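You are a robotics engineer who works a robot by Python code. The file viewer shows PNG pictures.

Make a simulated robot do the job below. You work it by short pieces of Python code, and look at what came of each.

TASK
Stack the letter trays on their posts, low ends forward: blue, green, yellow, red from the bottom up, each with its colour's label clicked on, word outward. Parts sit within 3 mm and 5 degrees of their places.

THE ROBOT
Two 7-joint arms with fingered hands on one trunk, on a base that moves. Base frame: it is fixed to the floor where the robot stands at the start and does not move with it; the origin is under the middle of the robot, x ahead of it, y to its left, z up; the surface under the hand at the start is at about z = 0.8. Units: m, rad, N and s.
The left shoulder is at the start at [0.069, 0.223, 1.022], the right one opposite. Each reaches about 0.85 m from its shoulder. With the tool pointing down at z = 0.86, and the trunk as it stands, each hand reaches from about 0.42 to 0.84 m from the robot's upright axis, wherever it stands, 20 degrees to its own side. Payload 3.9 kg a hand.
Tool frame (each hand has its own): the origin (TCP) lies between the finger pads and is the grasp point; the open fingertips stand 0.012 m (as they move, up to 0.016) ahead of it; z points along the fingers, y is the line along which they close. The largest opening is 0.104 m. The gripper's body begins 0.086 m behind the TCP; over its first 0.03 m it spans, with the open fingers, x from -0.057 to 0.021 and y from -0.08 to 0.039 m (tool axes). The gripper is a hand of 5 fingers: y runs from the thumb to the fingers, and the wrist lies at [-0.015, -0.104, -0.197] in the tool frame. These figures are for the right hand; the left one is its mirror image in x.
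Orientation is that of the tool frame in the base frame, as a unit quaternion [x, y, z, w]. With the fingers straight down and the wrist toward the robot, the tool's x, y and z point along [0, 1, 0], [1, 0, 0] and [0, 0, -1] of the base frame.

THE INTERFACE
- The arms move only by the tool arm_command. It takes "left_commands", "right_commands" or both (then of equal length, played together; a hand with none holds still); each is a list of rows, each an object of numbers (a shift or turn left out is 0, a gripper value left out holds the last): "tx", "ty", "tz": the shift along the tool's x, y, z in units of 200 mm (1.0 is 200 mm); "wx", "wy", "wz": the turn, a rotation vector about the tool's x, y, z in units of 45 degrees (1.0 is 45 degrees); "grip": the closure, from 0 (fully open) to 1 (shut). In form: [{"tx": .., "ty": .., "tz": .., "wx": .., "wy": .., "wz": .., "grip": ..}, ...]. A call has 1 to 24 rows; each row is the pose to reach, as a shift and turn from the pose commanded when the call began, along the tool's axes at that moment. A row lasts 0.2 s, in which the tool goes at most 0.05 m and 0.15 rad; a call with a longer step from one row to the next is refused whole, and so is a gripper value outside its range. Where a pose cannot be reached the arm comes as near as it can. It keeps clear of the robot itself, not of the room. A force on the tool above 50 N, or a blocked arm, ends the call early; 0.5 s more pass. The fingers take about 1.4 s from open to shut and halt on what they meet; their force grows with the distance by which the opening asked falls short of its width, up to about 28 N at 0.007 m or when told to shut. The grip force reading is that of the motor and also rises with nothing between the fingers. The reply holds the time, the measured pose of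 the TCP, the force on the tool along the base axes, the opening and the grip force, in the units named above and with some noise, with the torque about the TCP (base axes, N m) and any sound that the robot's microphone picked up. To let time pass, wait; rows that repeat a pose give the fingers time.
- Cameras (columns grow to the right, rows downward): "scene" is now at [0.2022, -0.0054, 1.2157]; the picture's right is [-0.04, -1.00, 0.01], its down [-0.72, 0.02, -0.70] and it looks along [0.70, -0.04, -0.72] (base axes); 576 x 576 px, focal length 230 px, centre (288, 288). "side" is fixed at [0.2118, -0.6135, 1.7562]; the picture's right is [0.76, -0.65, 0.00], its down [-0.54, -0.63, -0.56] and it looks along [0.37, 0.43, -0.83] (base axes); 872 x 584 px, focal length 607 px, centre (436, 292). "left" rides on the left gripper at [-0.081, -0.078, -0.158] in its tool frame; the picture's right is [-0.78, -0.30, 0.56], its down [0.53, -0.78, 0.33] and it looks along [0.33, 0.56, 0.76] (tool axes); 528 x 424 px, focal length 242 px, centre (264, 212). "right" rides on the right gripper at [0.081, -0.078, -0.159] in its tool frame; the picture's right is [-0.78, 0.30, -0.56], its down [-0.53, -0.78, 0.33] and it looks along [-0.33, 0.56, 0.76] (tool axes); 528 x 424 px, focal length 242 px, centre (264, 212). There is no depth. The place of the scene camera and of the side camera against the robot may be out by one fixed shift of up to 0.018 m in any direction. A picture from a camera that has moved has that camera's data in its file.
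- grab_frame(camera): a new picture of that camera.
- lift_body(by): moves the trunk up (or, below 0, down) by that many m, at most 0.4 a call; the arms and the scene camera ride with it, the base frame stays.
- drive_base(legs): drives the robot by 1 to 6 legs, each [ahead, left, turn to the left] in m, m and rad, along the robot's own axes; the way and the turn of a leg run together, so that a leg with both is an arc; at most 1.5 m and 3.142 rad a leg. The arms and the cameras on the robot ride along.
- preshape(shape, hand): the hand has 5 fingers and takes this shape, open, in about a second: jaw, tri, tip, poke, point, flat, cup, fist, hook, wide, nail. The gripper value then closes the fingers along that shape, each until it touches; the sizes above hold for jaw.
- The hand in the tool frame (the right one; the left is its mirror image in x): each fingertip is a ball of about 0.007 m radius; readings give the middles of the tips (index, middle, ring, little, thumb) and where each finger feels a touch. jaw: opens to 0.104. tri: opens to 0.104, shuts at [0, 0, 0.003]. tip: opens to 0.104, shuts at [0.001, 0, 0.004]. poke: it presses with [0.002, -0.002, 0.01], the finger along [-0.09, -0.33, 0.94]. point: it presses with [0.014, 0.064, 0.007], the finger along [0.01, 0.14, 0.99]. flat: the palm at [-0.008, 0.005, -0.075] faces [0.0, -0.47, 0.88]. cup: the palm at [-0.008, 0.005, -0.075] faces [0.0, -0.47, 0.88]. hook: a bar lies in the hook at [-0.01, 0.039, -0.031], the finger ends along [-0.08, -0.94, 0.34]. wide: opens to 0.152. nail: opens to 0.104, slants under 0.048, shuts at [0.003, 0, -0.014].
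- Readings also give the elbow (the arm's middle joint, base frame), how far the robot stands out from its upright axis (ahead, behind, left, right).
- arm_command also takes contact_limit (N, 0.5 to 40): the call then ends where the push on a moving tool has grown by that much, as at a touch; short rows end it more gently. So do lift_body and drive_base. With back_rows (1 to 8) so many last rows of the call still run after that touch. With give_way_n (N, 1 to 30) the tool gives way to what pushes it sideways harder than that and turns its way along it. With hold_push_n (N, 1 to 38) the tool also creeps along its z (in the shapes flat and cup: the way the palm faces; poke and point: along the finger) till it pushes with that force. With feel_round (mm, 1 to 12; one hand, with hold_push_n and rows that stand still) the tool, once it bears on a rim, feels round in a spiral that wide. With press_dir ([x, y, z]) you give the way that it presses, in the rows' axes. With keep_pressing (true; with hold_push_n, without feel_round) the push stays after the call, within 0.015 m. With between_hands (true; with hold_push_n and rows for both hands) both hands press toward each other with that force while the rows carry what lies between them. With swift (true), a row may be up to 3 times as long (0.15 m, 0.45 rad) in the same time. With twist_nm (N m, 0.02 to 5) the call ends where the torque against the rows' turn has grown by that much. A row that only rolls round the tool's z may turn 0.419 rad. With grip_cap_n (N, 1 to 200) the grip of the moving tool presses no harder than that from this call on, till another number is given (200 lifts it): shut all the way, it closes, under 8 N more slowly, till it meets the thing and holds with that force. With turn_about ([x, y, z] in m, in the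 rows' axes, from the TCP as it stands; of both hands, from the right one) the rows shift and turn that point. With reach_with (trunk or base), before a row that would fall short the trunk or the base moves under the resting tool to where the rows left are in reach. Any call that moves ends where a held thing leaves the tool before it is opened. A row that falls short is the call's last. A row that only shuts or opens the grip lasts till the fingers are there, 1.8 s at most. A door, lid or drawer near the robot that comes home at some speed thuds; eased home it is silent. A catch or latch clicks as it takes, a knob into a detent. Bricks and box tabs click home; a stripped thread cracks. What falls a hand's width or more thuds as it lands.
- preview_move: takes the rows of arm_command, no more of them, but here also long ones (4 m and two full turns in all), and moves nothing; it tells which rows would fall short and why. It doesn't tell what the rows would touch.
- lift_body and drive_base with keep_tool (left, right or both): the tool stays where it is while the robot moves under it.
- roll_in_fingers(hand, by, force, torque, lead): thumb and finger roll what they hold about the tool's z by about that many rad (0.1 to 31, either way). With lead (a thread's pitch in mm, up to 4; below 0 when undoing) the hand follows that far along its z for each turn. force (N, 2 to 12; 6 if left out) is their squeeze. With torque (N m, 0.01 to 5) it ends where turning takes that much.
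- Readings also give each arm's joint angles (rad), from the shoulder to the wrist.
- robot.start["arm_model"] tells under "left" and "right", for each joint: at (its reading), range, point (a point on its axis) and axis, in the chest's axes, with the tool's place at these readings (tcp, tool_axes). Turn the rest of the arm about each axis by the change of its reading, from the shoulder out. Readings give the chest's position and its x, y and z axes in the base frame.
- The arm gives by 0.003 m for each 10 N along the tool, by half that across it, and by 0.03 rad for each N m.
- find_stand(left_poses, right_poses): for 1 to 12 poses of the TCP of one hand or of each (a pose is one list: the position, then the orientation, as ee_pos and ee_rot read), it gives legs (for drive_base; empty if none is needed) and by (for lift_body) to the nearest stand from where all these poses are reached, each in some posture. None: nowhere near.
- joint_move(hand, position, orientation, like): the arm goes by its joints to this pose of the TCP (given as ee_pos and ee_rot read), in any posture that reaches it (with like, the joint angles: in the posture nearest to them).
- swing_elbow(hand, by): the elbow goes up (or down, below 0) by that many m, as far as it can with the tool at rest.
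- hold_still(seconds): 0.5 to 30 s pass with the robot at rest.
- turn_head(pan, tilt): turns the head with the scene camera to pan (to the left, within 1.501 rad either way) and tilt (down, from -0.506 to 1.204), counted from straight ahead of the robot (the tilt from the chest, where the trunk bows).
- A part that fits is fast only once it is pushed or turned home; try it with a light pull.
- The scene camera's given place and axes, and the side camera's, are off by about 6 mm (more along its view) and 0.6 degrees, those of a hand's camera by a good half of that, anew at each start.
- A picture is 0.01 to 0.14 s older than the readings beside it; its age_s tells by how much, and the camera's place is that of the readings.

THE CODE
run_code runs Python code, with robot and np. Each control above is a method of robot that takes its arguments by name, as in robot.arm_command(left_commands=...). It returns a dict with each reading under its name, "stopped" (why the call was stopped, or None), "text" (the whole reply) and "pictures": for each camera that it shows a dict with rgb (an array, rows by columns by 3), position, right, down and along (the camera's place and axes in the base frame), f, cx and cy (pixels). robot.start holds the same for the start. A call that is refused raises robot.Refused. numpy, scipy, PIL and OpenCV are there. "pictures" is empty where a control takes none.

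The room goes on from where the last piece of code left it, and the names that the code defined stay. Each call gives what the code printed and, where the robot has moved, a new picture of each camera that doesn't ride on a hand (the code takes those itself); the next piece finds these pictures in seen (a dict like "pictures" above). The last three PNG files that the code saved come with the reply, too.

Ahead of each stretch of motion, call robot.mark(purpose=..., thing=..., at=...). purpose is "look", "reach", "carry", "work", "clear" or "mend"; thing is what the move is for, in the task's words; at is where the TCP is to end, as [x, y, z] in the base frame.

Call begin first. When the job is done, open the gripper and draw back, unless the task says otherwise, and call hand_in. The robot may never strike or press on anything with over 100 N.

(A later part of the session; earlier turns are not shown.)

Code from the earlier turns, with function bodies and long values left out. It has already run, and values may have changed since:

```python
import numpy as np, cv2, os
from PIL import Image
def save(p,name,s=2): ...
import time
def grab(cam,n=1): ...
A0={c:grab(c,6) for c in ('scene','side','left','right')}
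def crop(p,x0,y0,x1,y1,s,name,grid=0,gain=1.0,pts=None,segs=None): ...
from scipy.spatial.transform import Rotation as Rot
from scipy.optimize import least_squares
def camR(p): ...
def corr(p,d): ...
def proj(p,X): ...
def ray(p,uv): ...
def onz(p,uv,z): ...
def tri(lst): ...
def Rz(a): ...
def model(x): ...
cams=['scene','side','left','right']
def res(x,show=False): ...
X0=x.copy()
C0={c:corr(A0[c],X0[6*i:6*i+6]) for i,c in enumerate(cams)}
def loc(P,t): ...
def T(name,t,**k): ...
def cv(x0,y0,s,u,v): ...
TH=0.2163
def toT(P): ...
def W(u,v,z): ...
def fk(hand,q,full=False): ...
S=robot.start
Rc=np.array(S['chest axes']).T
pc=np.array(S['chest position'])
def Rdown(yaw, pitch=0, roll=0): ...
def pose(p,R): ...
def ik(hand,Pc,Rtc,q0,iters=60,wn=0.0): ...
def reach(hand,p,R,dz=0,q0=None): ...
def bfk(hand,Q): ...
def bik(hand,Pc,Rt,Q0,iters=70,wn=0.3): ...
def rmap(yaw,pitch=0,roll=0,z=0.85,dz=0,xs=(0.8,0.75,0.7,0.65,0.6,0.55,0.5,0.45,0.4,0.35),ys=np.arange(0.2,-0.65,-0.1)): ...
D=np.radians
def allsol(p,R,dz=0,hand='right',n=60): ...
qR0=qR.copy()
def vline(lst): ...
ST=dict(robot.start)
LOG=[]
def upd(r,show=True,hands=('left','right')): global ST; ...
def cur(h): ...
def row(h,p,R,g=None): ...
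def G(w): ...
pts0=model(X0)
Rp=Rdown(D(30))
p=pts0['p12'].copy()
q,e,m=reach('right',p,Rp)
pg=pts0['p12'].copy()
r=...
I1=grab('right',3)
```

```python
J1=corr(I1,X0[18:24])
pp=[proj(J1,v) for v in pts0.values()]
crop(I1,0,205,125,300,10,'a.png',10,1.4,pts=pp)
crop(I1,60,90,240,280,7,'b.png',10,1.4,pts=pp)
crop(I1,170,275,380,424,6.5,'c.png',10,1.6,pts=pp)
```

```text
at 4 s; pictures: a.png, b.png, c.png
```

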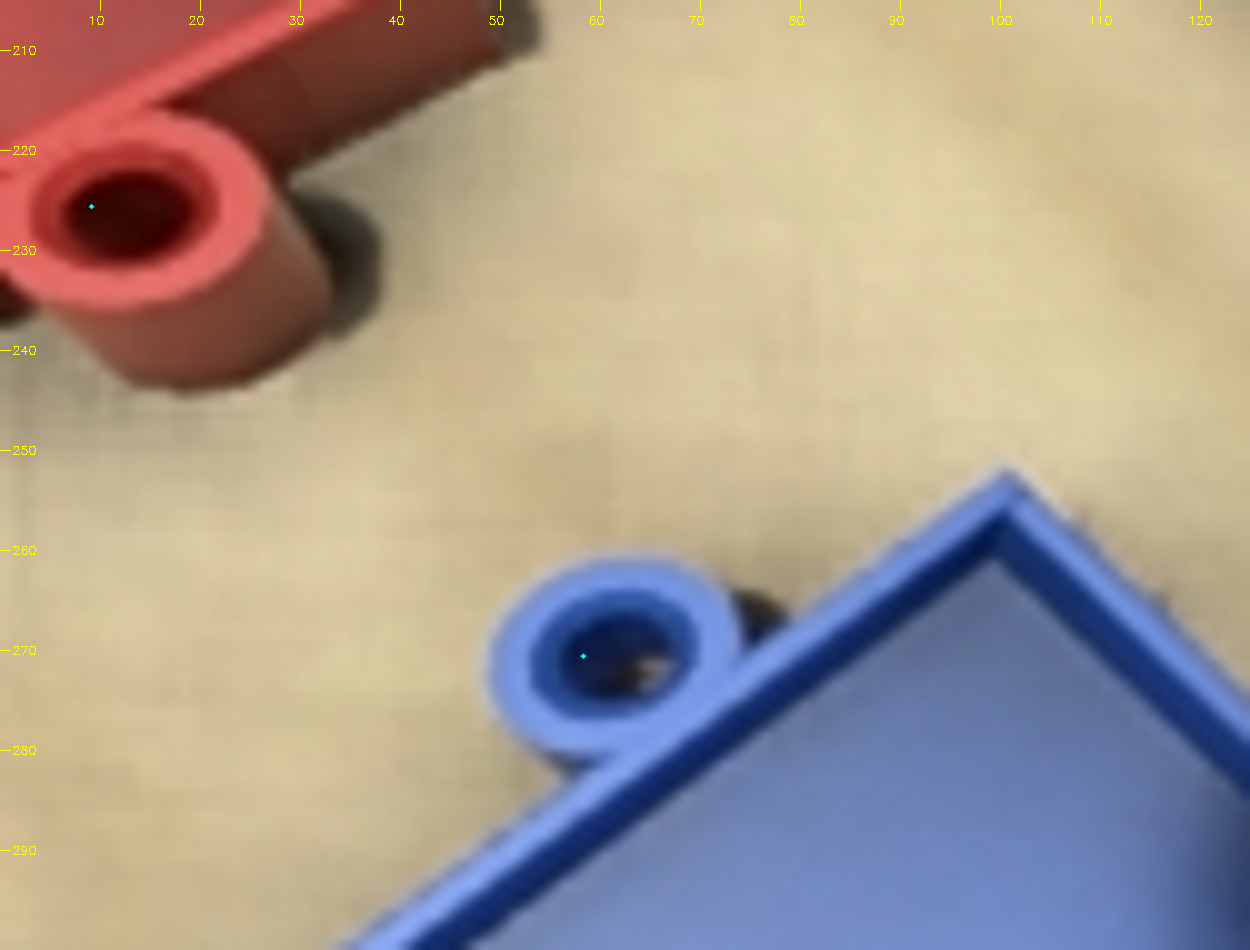

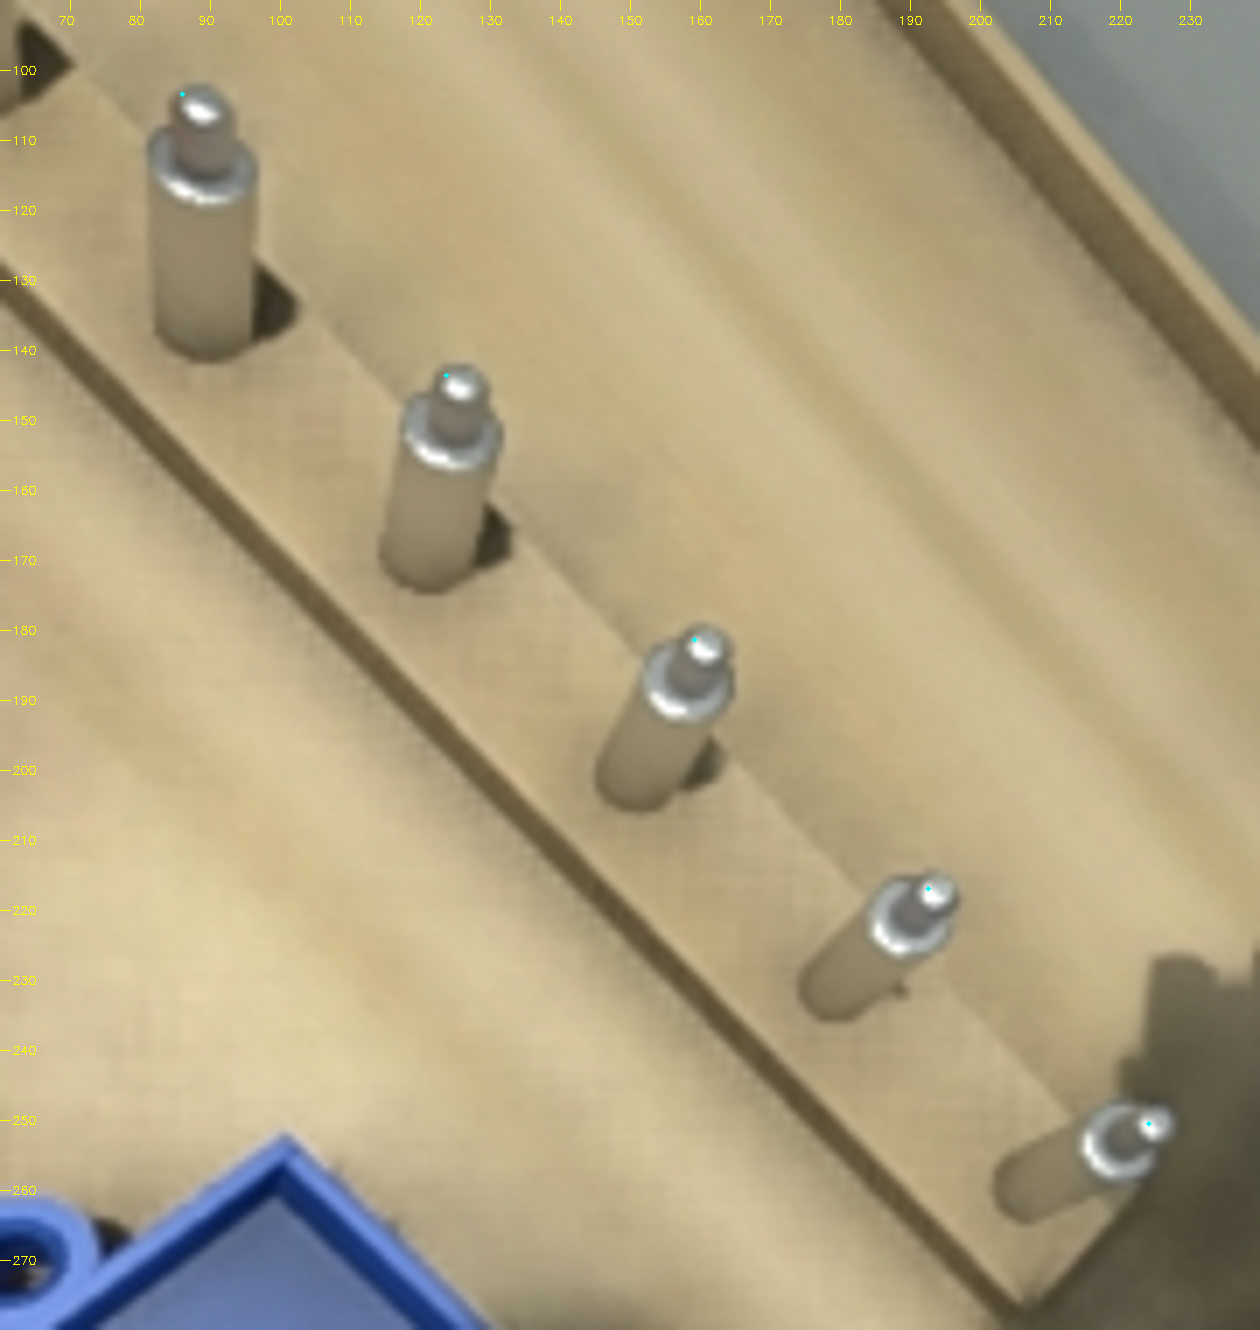

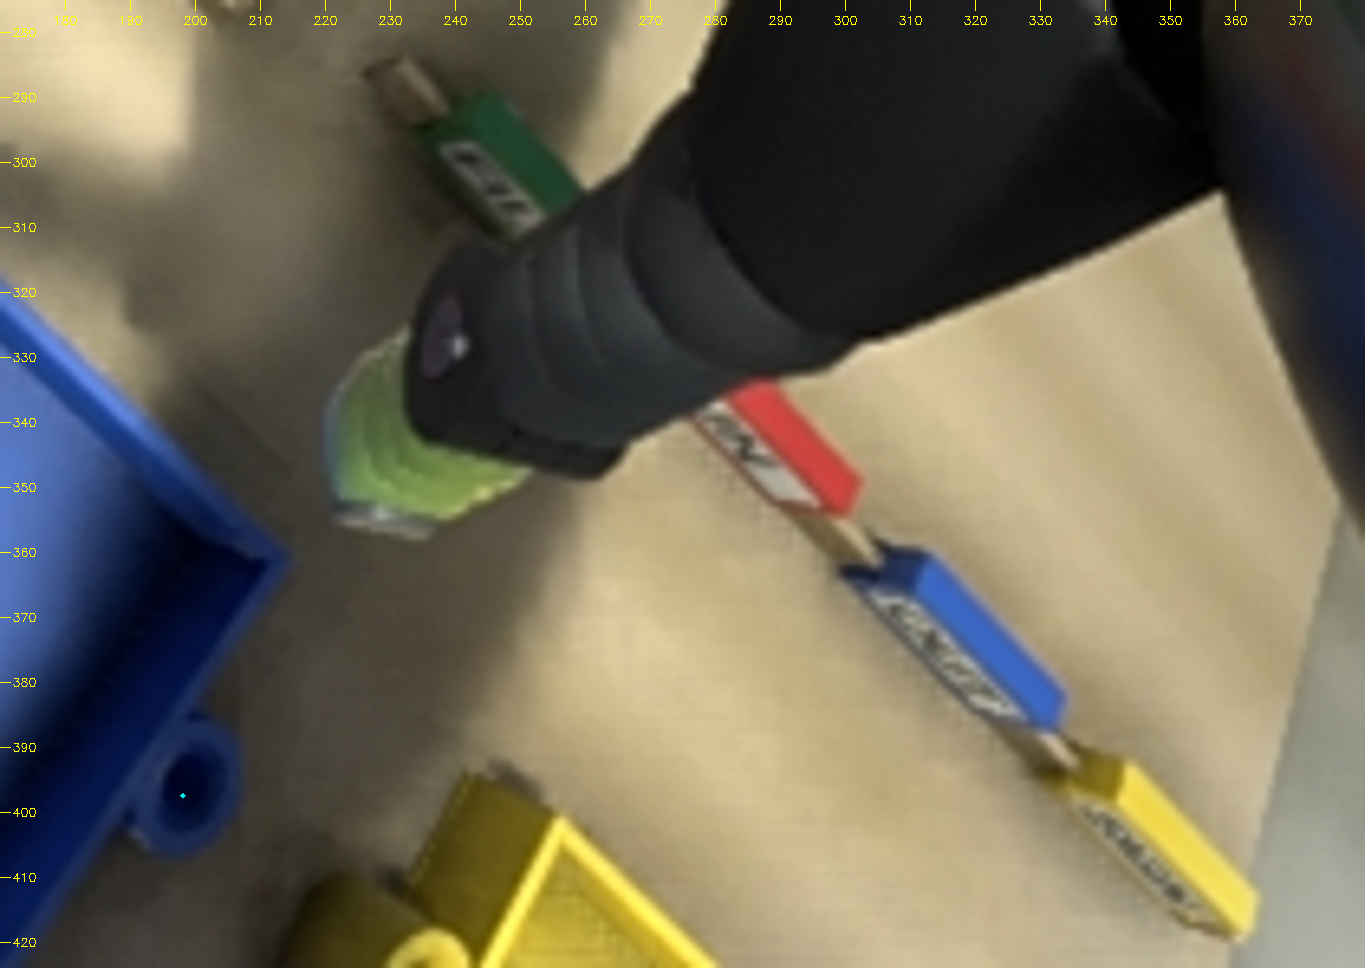

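```python
lib=r'''
from scipy.ndimage import map_coordinates, gaussian_filter
PAR={};PRI={}
def setp(k,v,sig,mean=None):
    PAR[k]=np.array(v,float);PRI[k]=(np.array(v if mean is None else mean,float),np.ones(len(PAR[k]))*np.array(sig,float))
def poseR(v): return Rot.from_rotvec([v[3],v[4],0]).as_matrix()@Rz(v[5])
def geom(kind,s,C,n=None):
    # returns points, tangents, tags ; C camera in object frame ; sampling fixed by nominal sizes
    P=[];Tn=[];tag=[];st=n or 0.004
    def line(p0,p1,L,name,m=0.003):
        k=max(2,int(L/st));f=min(0.3,m/L);ss=np.linspace(f,1-f,k)[:,None]
        p0=np.array(p0,float);p1=np.array(p1,float);P.append(p0+(p1-p0)*ss);Tn.append(np.tile(p1-p0,(k,1)));tag.extend([name]*k)
    def circ(c,r,name,a0=0,a1=2*np.pi,k=16):
        an=a0+(a1-a0)*(np.arange(k)+.5)/k;e=np.c_[np.cos(an),np.sin(an),0*an]
        P.append(np.array(c)+r*e);Tn.append(np.c_[-e[:,1],e[:,0],0*an]);tag.extend([name]*k)
    def sil(c,c0,r,r0,z0,z1,L,name):
        d=C[:2]-np.array(c0);an=np.arctan2(d[1],d[0]);da=np.arccos(min(1,r0/max(np.linalg.norm(d),1e-6)))
        for sg in (1,-1):
            e=np.array([np.cos(an+sg*da),np.sin(an+sg*da)]);q=np.array(c)+r*e
            line([q[0],q[1],z0],[q[0],q[1],z1],L,name)
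        return an
    def dome(z,z0,r,name,sg):
        d=C-np.array([0,0,z0]);d/=np.linalg.norm(d);e1=np.cross([0,0,1.],d);e1/=np.linalg.norm(e1);e2=np.cross(d,e1)
        an=np.linspace(0.25,np.pi-0.25,7)[:,None];e=np.cos(an)*e1+sg*np.sin(an)*e2
        P.append(np.array([0,0,z])+r*e);Tn.append(-np.sin(an)*e1+sg*np.cos(an)*e2);tag.extend([name]*7)
    if kind=='tray':
        a,b,H,t,hl,tf,sa,sb,ro,rc,sl=s
        line([a,-b,H],[a,b,H],.168,'top');line([a-t,t-b,H],[a-t,b-t,H],.162,'in');line([a,-b,0],[a,b,0],.168,'bot');line([-a,-b,0],[-a,b,0],.168,'bot')
        line([a-t,t-b,tf],[a-t,b-t,tf],.162,'floor');line([t-a,t-b,tf],[t-a,b-t,tf],.162,'floor')
        for y0,y1,L in ((-.081,-.037,.044),(-.024,.024,.048),(.037,.081,.044)):
            line([-a,y0,hl],[-a,y1,hl],L,'lip');line([t-a,y0,hl],[t-a,y1,hl],L,'lipin')
        for g in (1,-1):
            line([a,g*b,H],[sa+.007,g*b,H],.025,'top');line([sa-.007,g*b,H],[-sa+.007,g*b,H],.154,'top')
            line([a-t,g*(b-t),H],[-a+sl,g*(b-t),H],.205,'in');line([a,g*b,0],[-a,g*b,0],.234,'bot')
            line([a-t,g*(b-t),tf],[t-a,g*(b-t),tf],.228,'floor');line([a,g*b,0],[a,g*b,H],.032,'vert')
            line([-a+sl,g*b,H],[-a+t,g*b,hl],.028,'slope')
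            for h in (1,-1):
                c=[h*sa,g*sb];a0=-0.6 if g>0 else np.pi-0.6
                circ(c+[H],ro,'so',a0,a0+np.pi+1.2,12);circ(c+[H],rc,'sc',k=12);circ(c+[0],ro,'sb',a0,a0+np.pi+1.2,8)
                sil(c,[h*.084,g*.091],ro,.01,0,H,.032,'ss')
    if kind in('post','postf'):
        rb,Lb,rs,Ls,Ll=s
        an=sil([0,0],[0,0],rb,.007,0,Lb,.044,'ps');circ([0,0,0],rb,'pb',an-1.4,an+1.4,7);circ([0,0,Lb],rb,'pt',an+1.5,an+2*np.pi-1.5,8)
        sil([0,0],[0,0],rs,.004,Lb,Lb+Ls,.010,'pss');dome(Lb+Ls,.054,rs,'pd',1)
        if kind=='postf': sil([0,0],[0,0],rs,.004,0,-Ll,.010,'pls');dome(-Ll,-.01,rs,'pld',-1)
    if kind=='label':
        lt,lw,lh=s
        for g in (1,-1):
            line([g*lt,-lw,0],[g*lt,lw,0],.05,'lt');line([-lt,g*lw,0],[lt,g*lw,0],.016,'le',0.004)
            for h in (1,-1): line([h*lt,g*lw,0],[h*lt,g*lw,-lh],.022,'lv')
        line([-lt,-lw,-lh],[-lt,lw,-lh],.05,'lb')
    return np.concatenate(P),np.concatenate(Tn),np.array(tag)
def solids(kind,s):
    B=[];Cy=[]
    if kind=='tray':
        a,b,H,t,hl,tf,sa,sb,ro,rc,sl=s
        B+=[([-a,-b,0],[a,b,tf]),([a-t,-b,0],[a,b,H]),([-a,-b,0],[t-a,b,hl])]
        for y0,y1 in ((-b,t-b),(b-t,b)):
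            B+=[([-a+sl,y0,0],[a,y1,H]),([-a+.55*sl,y0,0],[a,y1,(H+hl)/2]),([-a,y0,0],[a,y1,hl])]
        Cy+=[(h*sa,g*sb,ro,0,H) for h in(1,-1) for g in (1,-1)]
    if kind in('post','postf'):
        rb,Lb,rs,Ls,Ll=s;Cy+=[(0,0,rb,0,Lb),(0,0,rs,Lb,Lb+Ls+.5*rs)]
        if kind=='postf':Cy+=[(0,0,rs,-Ll,0)]
    if kind=='label':
        lt,lw,lh=s;B+=[([-lt,-lw,-lh],[lt,lw,0])]
    return B,Cy
def occl(kind,s,C,X,e=0.0003):
    B,Cy=solids(kind,s);d=X-C;d=np.where(np.abs(d)<1e-9,1e-9,d);hit=np.zeros(len(X),bool)
    for lo,hi in B:
        t0=(np.array(lo)+e-C)/d;t1=(np.array(hi)-e-C)/d
        tn=np.minimum(t0,t1).max(1);tx=np.maximum(t0,t1).min(1);hit|=(tn<tx)&(tn<1)&(tx>0)
    for x,y,r,z0,z1 in Cy:
        o=C[:2]-[x,y];A=(d[:,:2]**2).sum(1);b=d[:,:2]@o;disc=b*b-A*(o@o-(r-e)**2);ok=disc>0;sq=np.sqrt(np.maximum(disc,0))
        ta=(z0+e-C[2])/d[:,2];tb=(z1-e-C[2])/d[:,2]
        tn=np.maximum((-b-sq)/A,np.minimum(ta,tb));tx=np.minimum((-b+sq)/A,np.maximum(ta,tb));hit|=ok&(tn<tx)&(tn<1)&(tx>0)
    return hit
def segdist(C,X,a,b):
    out=np.full(len(X),9.);d=X-C;L=(d*d).sum(1)
    for s in np.linspace(0,1,max(2,int(np.linalg.norm(b-a)/0.008))):
        p=a+(b-a)*s;t=np.clip(d@(p-C)/L,0,1);out=np.minimum(out,np.linalg.norm(C+d*t[:,None]-p,axis=1))
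    return out
def handcaps(h,tips):
    m=np.array([1,1,1.]) if h=='right' else np.array([-1,1,1.]);tips=np.array(tips)*m;K=[]
    K+=[([-.015,-.104,-.197],[-.015,-.05,-.125],.038),([-.002,-.05,-.125],[.004,.012,-.08],.022),([-.03,-.05,-.125],[-.038,.012,-.08],.022)]
    tb=np.array([.002,-.036,-.105]);tm=tb+(tips[4]-tb)*.55+[0,-.006,0]
    K+=[(tb,tm,.018),(tm,tips[4],.0105)]
    for i,x in enumerate((.011,-.009,-.028,-.046)):
        k=np.array([x,.02,-.078]);d=tips[i]-k;L=np.linalg.norm(d);bow=np.sqrt(max(0,.0465**2-(L/2)**2))*(1 if i<3 else .6)*.8
        mid=k+d/2+bow*np.array([0,d[2],-d[1]])/L
        K+=[(k,mid,.011),(mid,tips[i],.0095)]
    return [(np.array(a)*m,np.array(b)*m,r) for a,b,r in K]
def robotcaps(st,skipcam=None):
    K=[];Rc=np.array(st['chest axes']).T;pc=np.array(st['chest position'])
    for h in ('left','right'):
        p=np.array(st[h+'_ee_pos']);R=Rot.from_quat(st[h+'_ee_rot']).as_matrix()
        K+=[(p+R@a,p+R@b,r) for a,b,r in handcaps(h,st[h+'_fingertips'])]
        pt=pc+fk(h,st[h+'_joint angles'],True)[2]@Rc.T
        if skipcam!=h:
            cm=p+R@np.array([.081 if h=='right' else -.081,-.078,-.159])
            K+=[(pt[1],pt[3],.06),(pt[3],pt[5],.055),(pt[5],pt[6],.055),(cm,cm+1e-4,.028),(cm,pt[6],.012)]
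    return K
VIEWS={}
def addview(name,cam,p,objs,st=None,sig=0.5):
    st=dict(st or ST);im=np.asarray(p['rgb'],np.float32)
    VIEWS[name]=dict(cam=cam,p=p,objs=dict(objs),st=st,im=im,sig=sig,caps=robotcaps(st,cam))
    setp('v_'+name,np.zeros(6),[1e-6]*6 if cam=='side' else [.0002]*3+[.0005]*3)
def vcam(name):
    v=VIEWS[name];return corr(v['p'],PAR['c_'+v['cam']]+PAR['v_'+name])
def opose(key,v=None):
    q=PAR[key];R=poseR(q);t=q[:3]
    if key.startswith('L:') or key.startswith('R:'):
        h='left' if key[0]=='L' else 'right';st=v['st'];Rt=v.get('Rt_'+h);pt=np.array(st[h+'_ee_pos'])
        if Rt is None: Rt=Rot.from_quat(st[h+'_ee_rot']).as_matrix()
        if v['cam']==h:
            Rm,tm=MOUNT[h];Rt=camR(v['p'])@Rm.T;pt=v['p']['position']-Rt@tm
        F=Rt@FLIP
        return pt+F@t,F@R,F
    return t,R,np.eye(3)
FLIP=np.array([[0,1,0],[1,0,0],[0,0,-1.]])
SH=lambda kind:'s_'+kind.replace('postf','post')
SKIP=set()
def assoc(name,rad,only=None):
    v=VIEWS[name];cam=vcam(name);C=cam['position'];out=[];Hh,Ww=v['im'].shape[:2];ops={k:opose(k,v) for k in v['objs']}
    for key,kind in v['objs'].items():
        if only is not None and key not in only: continue
        t,R,F=ops[key];s=PAR[SH(kind)];Co=R.T@(C-t);dist=np.linalg.norm(Co)
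        step=max(0.0025,min(0.008,3.5*dist/cam['f']))
        P,Tn,tag=geom(kind,s,Co,step);X=t+P@R.T;uv=proj(cam,X)
        ok=((X-C)@cam['along']>0.03)&(uv[:,0]>rad+2)&(uv[:,0]<Ww-rad-2)&(uv[:,1]>rad+2)&(uv[:,1]<Hh-rad-2)&~np.isin(tag,list(SKIP))
        if ok.sum()<3: continue
        idx=np.where(ok)[0]
        for k2,kd in v['objs'].items():
            t2,R2,_=ops[k2];idx=idx[~occl(kd,PAR[SH(kd)],R2.T@(C-t2),(X[idx]-t2)@R2)]
        for a,b,r in v['caps']:
            if len(idx): idx=idx[segdist(C,X[idx],a,b)>r]
        if len(idx)<3: continue
        A=np.stack([(geom(kind,s+1e-4*np.eye(len(s))[i],Co,step)[0]-P)[idx]/1e-4 for i in range(len(s))],2)
        X=X[idx];uv=uv[idx];Tw=Tn[idx]@R.T;Tw/=np.linalg.norm(Tw,axis=1,keepdims=True)
        tv=proj(cam,X+1e-4*Tw)-uv;tv/=np.linalg.norm(tv,axis=1,keepdims=True)+1e-12;nv=np.c_[-tv[:,1],tv[:,0]]
        ss=np.arange(-rad-1,rad+1.01,0.25);prof=0
        for o in (-.8,0,.8):
            q=uv[:,None]+nv[:,None]*ss[None,:,None]+o*tv[:,None]-0.5
            prof=prof+np.stack([map_coordinates(v['im'][...,c],[q[...,1],q[...,0]],order=1,mode='nearest') for c in range(3)],2)/3
        g=np.linalg.norm(gaussian_filter(prof,(0,2.2,0),order=(0,1,0)),axis=2)*4
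        pk=(g[:,1:-1]>=g[:,:-2])&(g[:,1:-1]>g[:,2:])&(np.abs(ss[1:-1])<=rad)
        sc=np.where(pk,np.minimum(g[:,1:-1],40)*np.exp(-.5*(ss[1:-1]/(0.6*rad))**2),0);j=sc.argmax(1)+1;n=np.arange(len(j))
        gm=g[n,j];den=g[n,j-1]-2*gm+g[n,j+1];off=ss[j]+0.25*0.5*(g[n,j-1]-g[n,j+1])/np.where(np.abs(den)<1e-6,-1e-6,den)
        good=(sc.max(1)>0)&(gm>5)
        out.append(dict(view=name,key=key,kind=kind,P0=(P[idx]-A@s)[good],A=A[good],n=nv[good],m=(uv+nv*off[:,None])[good],w=np.minimum(1,gm/18)[good],tag=tag[idx][good]))
    return out
def solve(obs,free,iters=4,extra=None,c=0.5):
    ix={};n=0
    for k in free: ix[k]=slice(n,n+len(PAR[k]));n+=len(PAR[k])
    for it in range(iters):
        Hm=np.zeros((n,n));b=np.zeros(n);cs={}
        for o in obs:
            if len(o['w'])==0: o['r']=np.zeros(0);continue
            v=VIEWS[o['view']]
            if o['view'] not in cs: cs[o['view']]=vcam(o['view'])
            cam=cs[o['view']];Rk=np.array([cam['right'],cam['down'],cam['along']]).T;t,R,F=opose(o['key'],v)
            X=t+(o['P0']+o['A']@PAR[SH(o['kind'])])@R.T;V=(X-cam['position'])@Rk;r=((proj(cam,X)-o['m'])*o['n']).sum(1);o['r']=r
            gc=np.c_[o['n'],-(o['n']*V[:,:2]).sum(1)/V[:,2]]*cam['f']/V[:,2:3];g=gc@Rk.T
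            Jc=np.c_[-gc,-np.cross(V,gc)]
            Js={o['key']:np.c_[g@F,np.cross(X-t,g)@F],SH(o['kind']):np.einsum('ni,nij->nj',g@R,o['A']),'c_'+v['cam']:Jc,'v_'+o['view']:Jc}
            ks=[k for k in Js if k in ix]
            if not ks: continue
            J=np.concatenate([Js[k] for k in ks],1);ii=np.concatenate([np.arange(n)[ix[k]] for k in ks]);w=o['w']/v['sig']**2/(1+(r/c)**2)
            Hm[np.ix_(ii,ii)]+=J.T@(J*w[:,None]);b[ii]-=J.T@(w*r)
        for k in free:
            m,s=PRI[k];Hm[ix[k],ix[k]]+=np.diag(1/s**2);b[ix[k]]-=(PAR[k]-m)/s**2
        for terms,val,s in (extra() if extra else []):
            J=np.zeros(n);r=-val
            for k,i,cf in terms:
                r+=cf*PAR[k][i]
                if k in ix: J[ix[k].start+i]+=cf
            nz=np.nonzero(J)[0];Hm[np.ix_(nz,nz)]+=np.outer(J[nz],J[nz])/s**2;b-=J*r/s**2
        dx=np.linalg.solve(Hm,b)
        for k in free: PAR[k]=PAR[k]+dx[ix[k]]
    sd=np.sqrt(np.diag(np.linalg.inv(Hm)));return {k:sd[ix[k]] for k in free}
def fit(views,free,rads=(3,2,1.5),only=None,extra=None):
    for rad in rads:
        obs=sum([assoc(nm,rad,only) for nm in views],[]);sd=solve(obs,free,3,extra,c=rad/3)
    return obs,sd
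def rep(obs):
    for nm in dict.fromkeys(o['view'] for o in obs):
        r=np.concatenate([o['r'] for o in obs if o['view']==nm]);print(nm,len(r),'med|r| %.2f'%np.median(np.abs(r)),end='; ')
    print()
def overlay(name,box,s,fn,obs=None,gain=1.4,keys=None):
    v=VIEWS[name];cam=vcam(name);x0,y0,x1,y1=[int(a) for a in box];a=crop(v['p'],x0,y0,x1,y1,s,None,10 if s>4 else 20,gain);C=cam['position'];ops={k:opose(k,v) for k in v['objs']}
    for key,kind in v['objs'].items():
        if keys is not None and key not in keys: continue
        t,R,_=ops[key];P,_,tag=geom(kind,PAR[SH(kind)],R.T@(C-t),0.003);X=t+P@R.T;X=X[(X-C)@cam['along']>0.03]
        for k2,kd in v['objs'].items():
            t2,R2,_=ops[k2];X=X[~occl(kd,PAR[SH(kd)],R2.T@(C-t2),(X-t2)@R2)]
        hid=np.zeros(len(X),bool)
        for aa,b,r in v['caps']:
            if len(X): hid|=segdist(C,X,aa,b)<r
        for u,hd in zip(proj(cam,X),hid):
            if abs(u[0])<2000 and abs(u[1])<2000: cv2.circle(a,(int(((u[0]-x0)*s-.5)*16),int(((u[1]-y0)*s-.5)*16)),22,(255,128,0) if hd else (255,0,255),-1,cv2.LINE_AA,4)
    if fn: Image.fromarray(a).save(fn)
    return a
'''
open('lib.py','w').write(lib);exec(lib)
MOUNT={}
for h in ('left','right'):
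    Rt=Rot.from_quat(S[h+'_ee_rot']).as_matrix();MOUNT[h]=(Rt.T@camR(A0[h]),Rt.T@(A0[h]['position']-np.array(S[h+'_ee_pos'])));print(MOUNT[h])
Rt=cur('right')[1];print(Rt.T@camR(I1),Rt.T@(I1['position']-cur('right')[0]))
setp('s_tray',[.117,.084,.032,.003,.014,.003,.0844,.0915,.010,.0065,.025],.003)
setp('s_post',[.007,.044,.004,.009,.009],.003)
setp('s_label',[.005,.025,.024],.003)
for i,c in enumerate(cams): setp('c_'+c,X0[6*i:6*i+6],[.012]*3+[.01]*3 if i<2 else [.003]*3+[.005]*3,np.zeros(6))
OB={}
for i,t in enumerate('grby'):
    c=X0[27+3*i:][:3];setp('T'+t,[c[0],c[1],.8218,0,0,c[2]],[.02,.02,.02,1e-5,1e-5,.05]);OB['T'+t]='tray'
for i in range(1,13):
    p=pts0['p%d'%i];setp('P%d'%i,[p[0],p[1],.8355,0,0,0],[.01,.01,.01,.003,.003,1e-4]);OB['P%d'%i]='post'
for t,v in zip('grby',(-.0905,-.1635,-.2362,-.309)):
    p=W(.2035,v,.850);setp('L'+t,list(p)+[0,0,TH],[.01,.01,.01,.003,.01,.01]);OB['L'+t]='label'
for c in cams: addview(c+'0',c,A0[c],OB,S)
addview('r1','right',I1,OB)
overlay('r1',(0,0,400,424),3,'a.png');overlay('side0',(190,100,700,530),2.7,'b.png')
```

```text
(array([[-0.7768,  0.5345,  0.333 ],
       [-0.2961, -0.7767,  0.556 ],
       [ 0.5558,  0.3333,  0.7616]]), array([-0.0811, -0.0771, -0.1597]))
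(array([[-0.7772, -0.5342, -0.3325],
       [ 0.2964, -0.7769,  0.5555],
       [-0.5551,  0.3332,  0.7621]]), array([ 0.0814, -0.0772, -0.1603]))
[[-0.7755 -0.5359 -0.3338]
 [ 0.2967 -0.776   0.5566]
 [-0.5573  0.3326  0.7608]] [ 0.0812 -0.0779 -0.1591]
at 4 s; pictures: a.png, b.png
```

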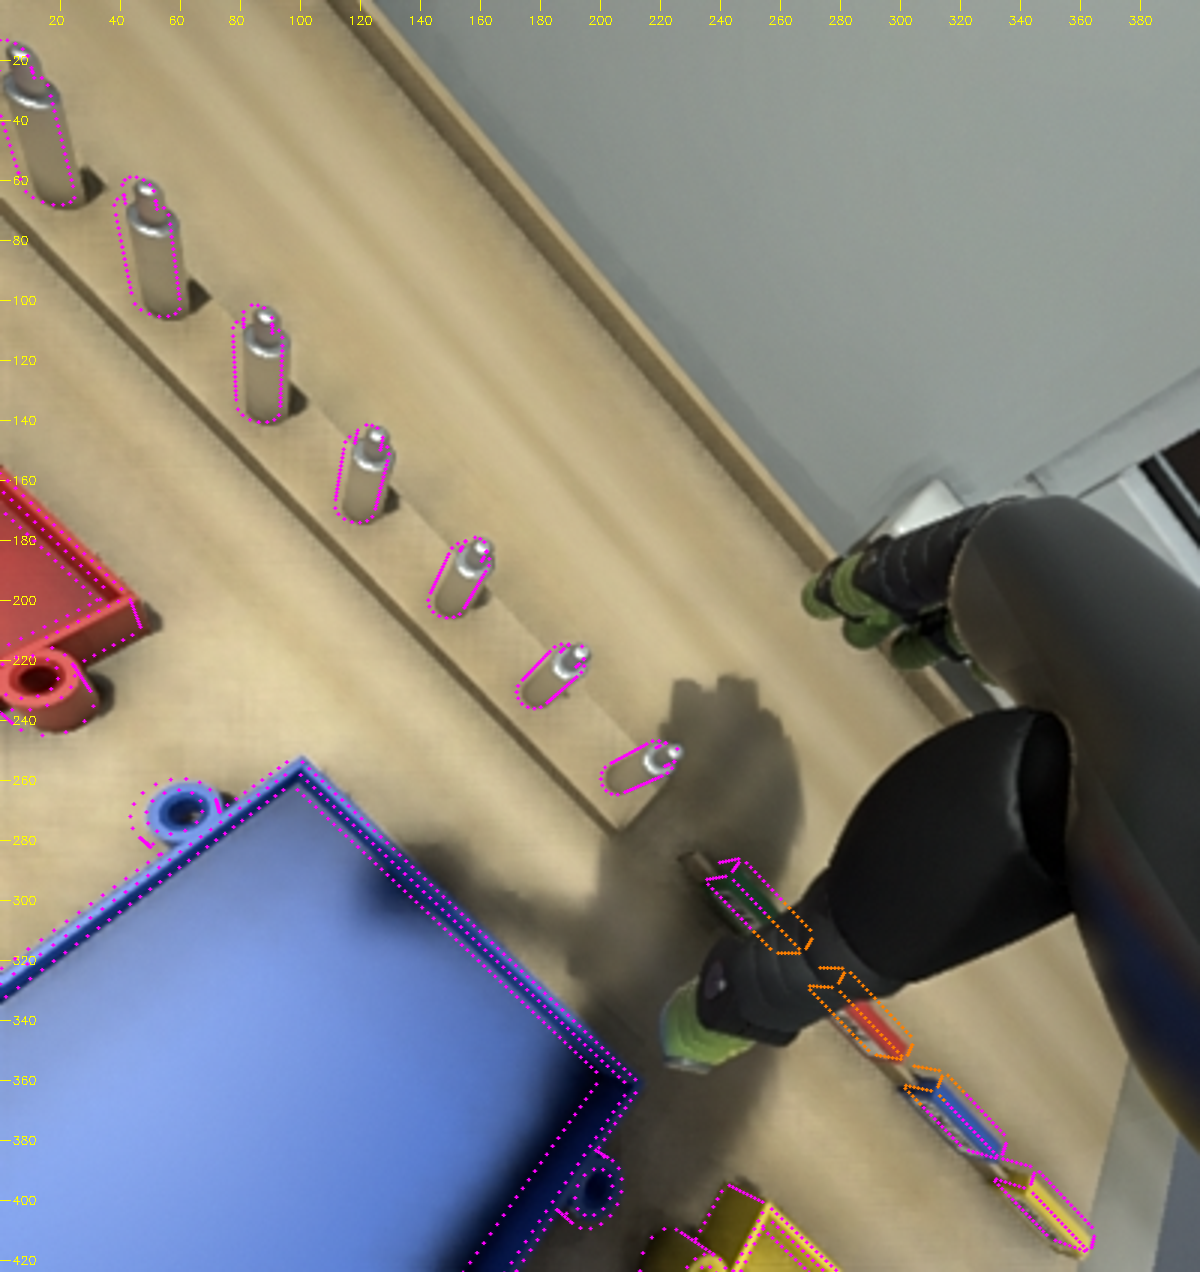

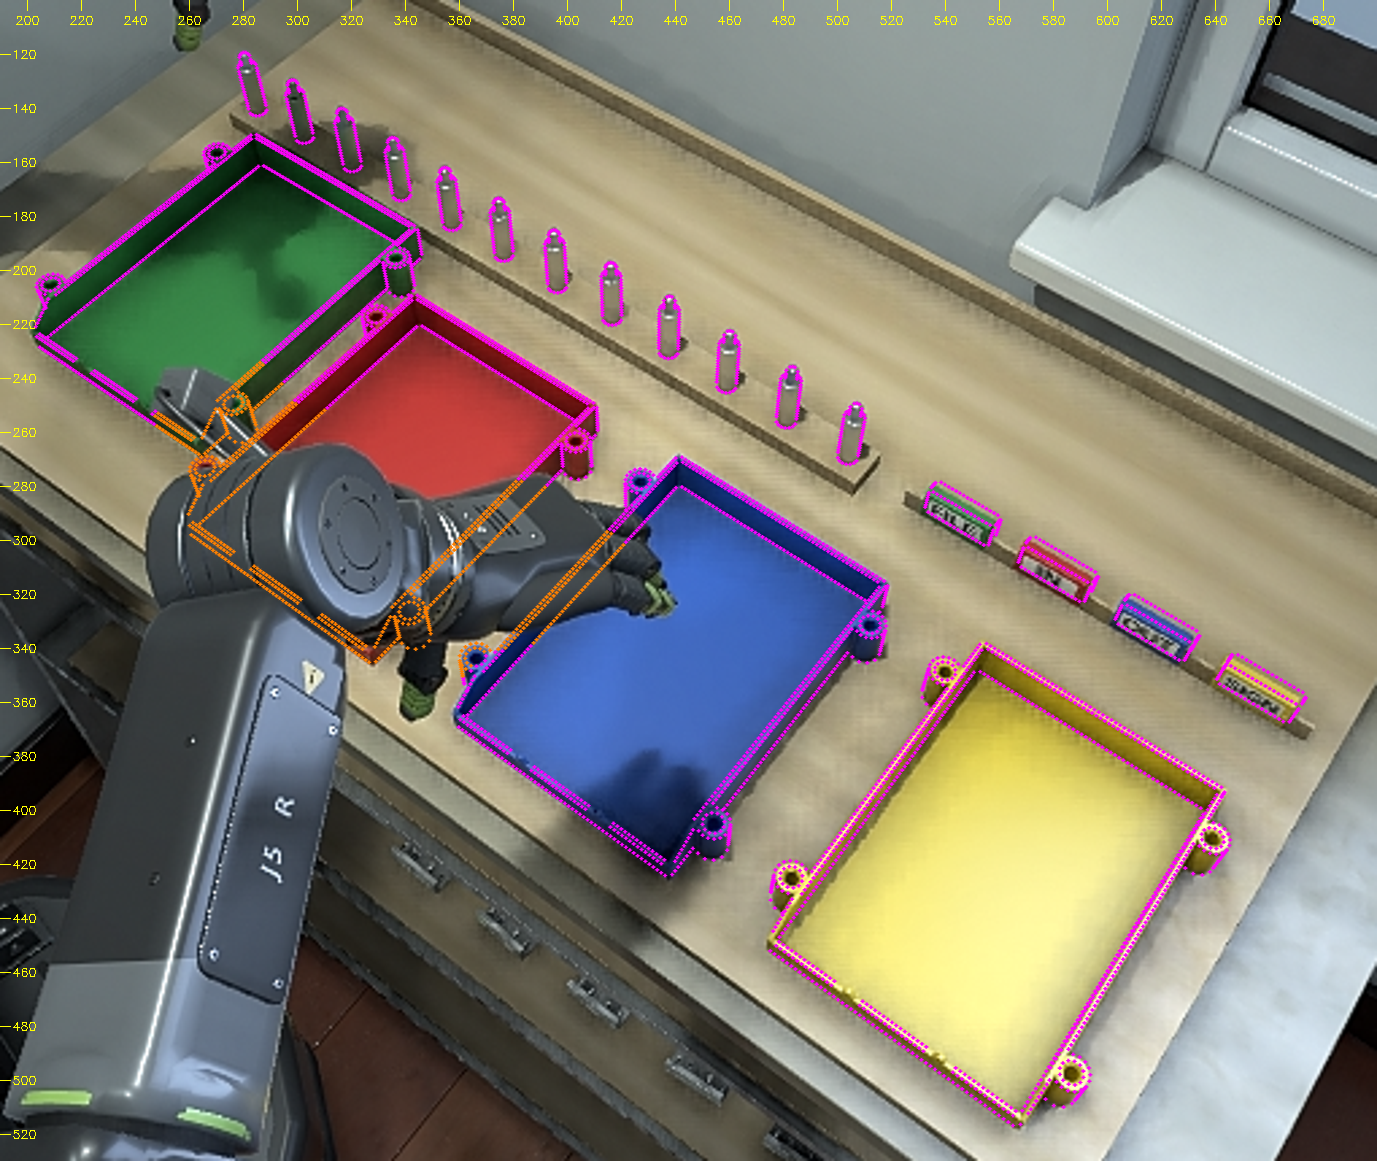

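```python
L1=grab('left',3);print({a:b for a,b in L1.items() if a!='rgb'})
Rt=cur('left')[1];print(Rt.T@camR(L1),Rt.T@(L1['position']-cur('left')[0]))
for i in range(3):
    p=robot.grab_frame(camera='right')['pictures']['right'];print(p['position'],p['along'],p['age_s'])
addview('l1','left',L1,OB);addview('side1','side',grab('side',3),OB);addview('scene1','scene',grab('scene',3),OB)
# first: point-based update with the new view
obs1={'rBR':(12.5,225.9),'bBL':(61.4,270.5),'bBR':(198.3,396.0),'p8':(88.8,105.5),'p9':(125.8,145),'p10':(160.6,182),'p11':(193.7,217.3),'p12':(224.8,250.7)}
def res2(x):
    r=list(res(x));pts=model(x);q=corr(I1,x[18:24])
    for k,uv in obs1.items(): r+=list((proj(q,pts[k])-uv)/0.3)
    return np.array(r)
s=least_squares(res2,X0,loss='soft_l1');X1=s.x
print(X1[:24].reshape(4,6));print(X1[24:27]);print(X1[27:39].reshape(4,3));print(X1[39:]);print(res2(X1)[-16:]*.3)
```

```text
{'position': array([0.499 , 0.0989, 1.2326]), 'right': array([-0.2974, -0.7757, -0.5566]), 'down': array([-0.7776,  0.5351, -0.3303]), 'along': array([ 0.554 ,  0.3345, -0.7623]), 'f': 242.1, 'cx': 264.0, 'cy': 212.0, 'age_s': 0.081}
[[-0.7765  0.5346  0.3335]
 [-0.2966 -0.7771  0.5551]
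 [ 0.5559  0.3321  0.762 ]] [-0.0811 -0.0788 -0.1589]
[ 0.6133 -0.1838  1.1431] [ 0.6448 -0.012  -0.7643] 0.107
[ 0.6133 -0.1838  1.1431] [ 0.6448 -0.012  -0.7643] 0.107
[ 0.6133 -0.1838  1.1431] [ 0.6448 -0.012  -0.7643] 0.107
[[ 0.0007  0.0042 -0.0039 -0.0063  0.0046  0.0054]
 [ 0.002   0.0096 -0.0068 -0.0049  0.0091 -0.0035]
 [-0.0009 -0.0009  0.0012 -0.0059 -0.0065  0.002 ]
 [ 0.0022 -0.0007  0.0018 -0.0043  0.0012  0.0023]]
[0.0853 0.0925 0.8489]
[[ 0.506   0.208   0.228 ]
 [ 0.5022 -0.0085  0.2148]
 [ 0.5533 -0.2441  0.2134]
 [ 0.6046 -0.4795  0.2143]]
[0.6888 0.0771 0.8874 0.2141 0.0522]
[ 0.1107  0.0643 -0.1079  0.0345  0.5155 -0.0563 -0.2705 -0.4084 -0.0574 -0.1561  0.128   0.2164 -0.0202  0.1166 -0.0296 -0.0714]
at 4 s; pictures: none, as the robot has not moved
```

```python
for i,c in enumerate(cams): PAR['c_'+c]=X1[6*i:6*i+6].copy()
pts1=model(X1)
for i,t in enumerate('grby'):
    c=X1[27+3*i:][:3];PAR['T'+t][[0,1,2,5]]=[c[0],c[1],.8165,c[2]]
for i in range(1,13): PAR['P%d'%i][:3]=[*pts1['p%d'%i][:2],.830]
PAR['s_tray'][:]=[.1183,.085,.0324,.003,.014,.003,.0853,.0925,.0095,.0063,.025]
for t in 'grby':
    p=PAR['L'+t][:3];PAR['L'+t][:3]=np.array([0.4,0,1.22])+(p-[0.4,0,1.22])*1.011+[-.001,0,-.001]
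def extra0():
    E=[]
    for t in 'gry': E.append(([('T'+t,2,1),('Tb',2,-1)],0,1e-5))
    for i in range(1,12): E.append(([('P%d'%i,2,1),('P12',2,-1)],0,1e-5))
    for t in 'gry': E.append(([('L'+t,2,1),('Lb',2,-1)],0,1e-4))
    return E
for nm in VIEWS:
    if VIEWS[nm]['cam']!='side': PRI['v_'+nm]=(np.zeros(6),np.array([.0008]*3+[.0015]*3))
t=time.time()
free=list(PAR.keys())
obs,sd=fit(list(VIEWS),free,(2.5,2,1.5,1.2),extra=extra0);rep(obs);print(time.time()-t)
for k in free:
    if k[0]!='P' or k in('P1','P9','P12'): print(k,PAR[k]*1000,(sd[k]*1000).round(1))
overlay('r1',(0,90,380,424),3.5,'a.png')
```

```text
scene0 1953 med|r| 0.21; side0 1918 med|r| 0.16; left0 769 med|r| 0.16; right0 1042 med|r| 0.18; r1 655 med|r| 0.17; l1 771 med|r| 0.17; side1 1939 med|r| 0.16; scene1 1982 med|r| 0.22; 
14.437072038650513
s_tray [117.456   84.6517  33.0413   2.636   16.3329   3.1252  84.7176  91.6284   8.8876   4.0968  18.7839] [0.4 0.3 0.2 0.  0.2 0.1 0.3 0.3 0.  0.  0.5]
s_post [ 6.9765 44.4447  4.2941  6.4602  9.    ] [0.  0.3 0.1 0.2 3. ]
s_label [ 4.5843 24.7263 20.0337] [0.1 0.1 0.3]
c_scene [ 0.3892  3.1667 -4.0433 -3.3355  3.2844  6.3794] [1.7 1.7 2.  1.2 2.  2.1]
c_side [-1.1045  7.7003 -0.9568 -3.8929  9.3311 -2.4941] [2.4 1.8 4.  0.6 1.5 2.1]
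c_left [-1.1685  0.5341  0.0172 -2.1555 -6.048   0.769 ] [1.6 1.4 1.6 1.8 1.7 2.1]
c_right [ 0.5265 -1.95   -0.5208 -2.3475  1.8232  2.8984] [1.7 1.6 1.6 1.8 1.5 2.1]
Tg [505.3584 207.4311 820.0116  -0.      -0.0002 226.6121] [1.4 1.4 1.8 0.  0.  2.5]
Tr [501.18    -7.4262 820.0107  -0.0001  -0.0001 213.6488] [1.3 1.4 1.8 0.  0.  2.5]
Tb [ 551.8181 -241.291   820.0112   -0.0002   -0.      213.6873] [1.5 1.7 1.8 0.  0.  2.5]
Ty [ 602.424  -474.996   820.0099   -0.0001    0.0003  213.8416] [1.9 2.4 1.8 0.  0.  2.5]
P1 [626.4354 356.6208 834.0234   0.2502   0.4067   0.    ] [1.6 1.8 1.8 2.9 2.9 0.1]
P9 [714.0458 -48.9592 834.0233   1.4126   0.2853  -0.    ] [1.5 1.5 1.8 2.4 2.5 0.1]
P12 [ 747.0857 -200.9458  834.0234   -0.2474   -0.2668   -0.    ] [1.7 1.7 1.8 2.7 2.9 0.1]
Lg [ 765.3518 -286.9751  850.3279    0.0619    1.5607  223.2171] [1.8 2.  1.8 2.9 8.9 7.3]
Lr [ 780.8666 -358.1539  850.3211    0.5521    0.8045  220.2196] [1.9 2.2 1.8 2.9 9.1 7.4]
Lb [ 796.0344 -429.0232  850.3298    0.6365   -3.0746  222.4158] [2.1 2.4 1.8 2.9 8.7 6.8]
Ly [ 811.6024 -499.7171  850.3397   -0.347    -0.0996  218.7228] [2.2 2.6 1.8 2.9 8.7 5.9]
v_scene0 [ 0.0022 -0.0617 -0.0804 -0.2383  0.1355 -0.0063] [0.6 0.6 0.6 1.1 1.1 1.1]
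v_side0 [ 0. -0.  0.  0.  0. -0.] [0. 0. 0. 0. 0. 0.]
v_left0 [-0.5597  0.4117 -0.4974 -0.2215 -0.5101  0.2295] [0.6 0.6 0.6 1.1 1.2 1.1]
v_right0 [ 0.114  -0.0352  0.5038 -0.1431  0.2331 -0.1155] [0.7 0.7 0.7 1.1 1.2 1.1]
v_r1 [-0.0766 -0.1035 -0.5408 -0.0682 -0.069   0.3763] [0.7 0.7 0.6 1.1 1.2 1.1]
v_l1 [ 0.4766 -0.3737  0.4986  0.0275 -0.0342 -0.1603] [0.6 0.6 0.6 1.1 1.2 1.1]
v_side1 [-0.  0. -0. -0. -0.  0.] [0. 0. 0. 0. 0. 0.]
v_scene1 [-0.0004  0.0758  0.0624  0.1632 -0.0616  0.1499] [0.6 0.6 0.6 1.1 1.1 1.1]
at 4 s; pictures: a.png
```

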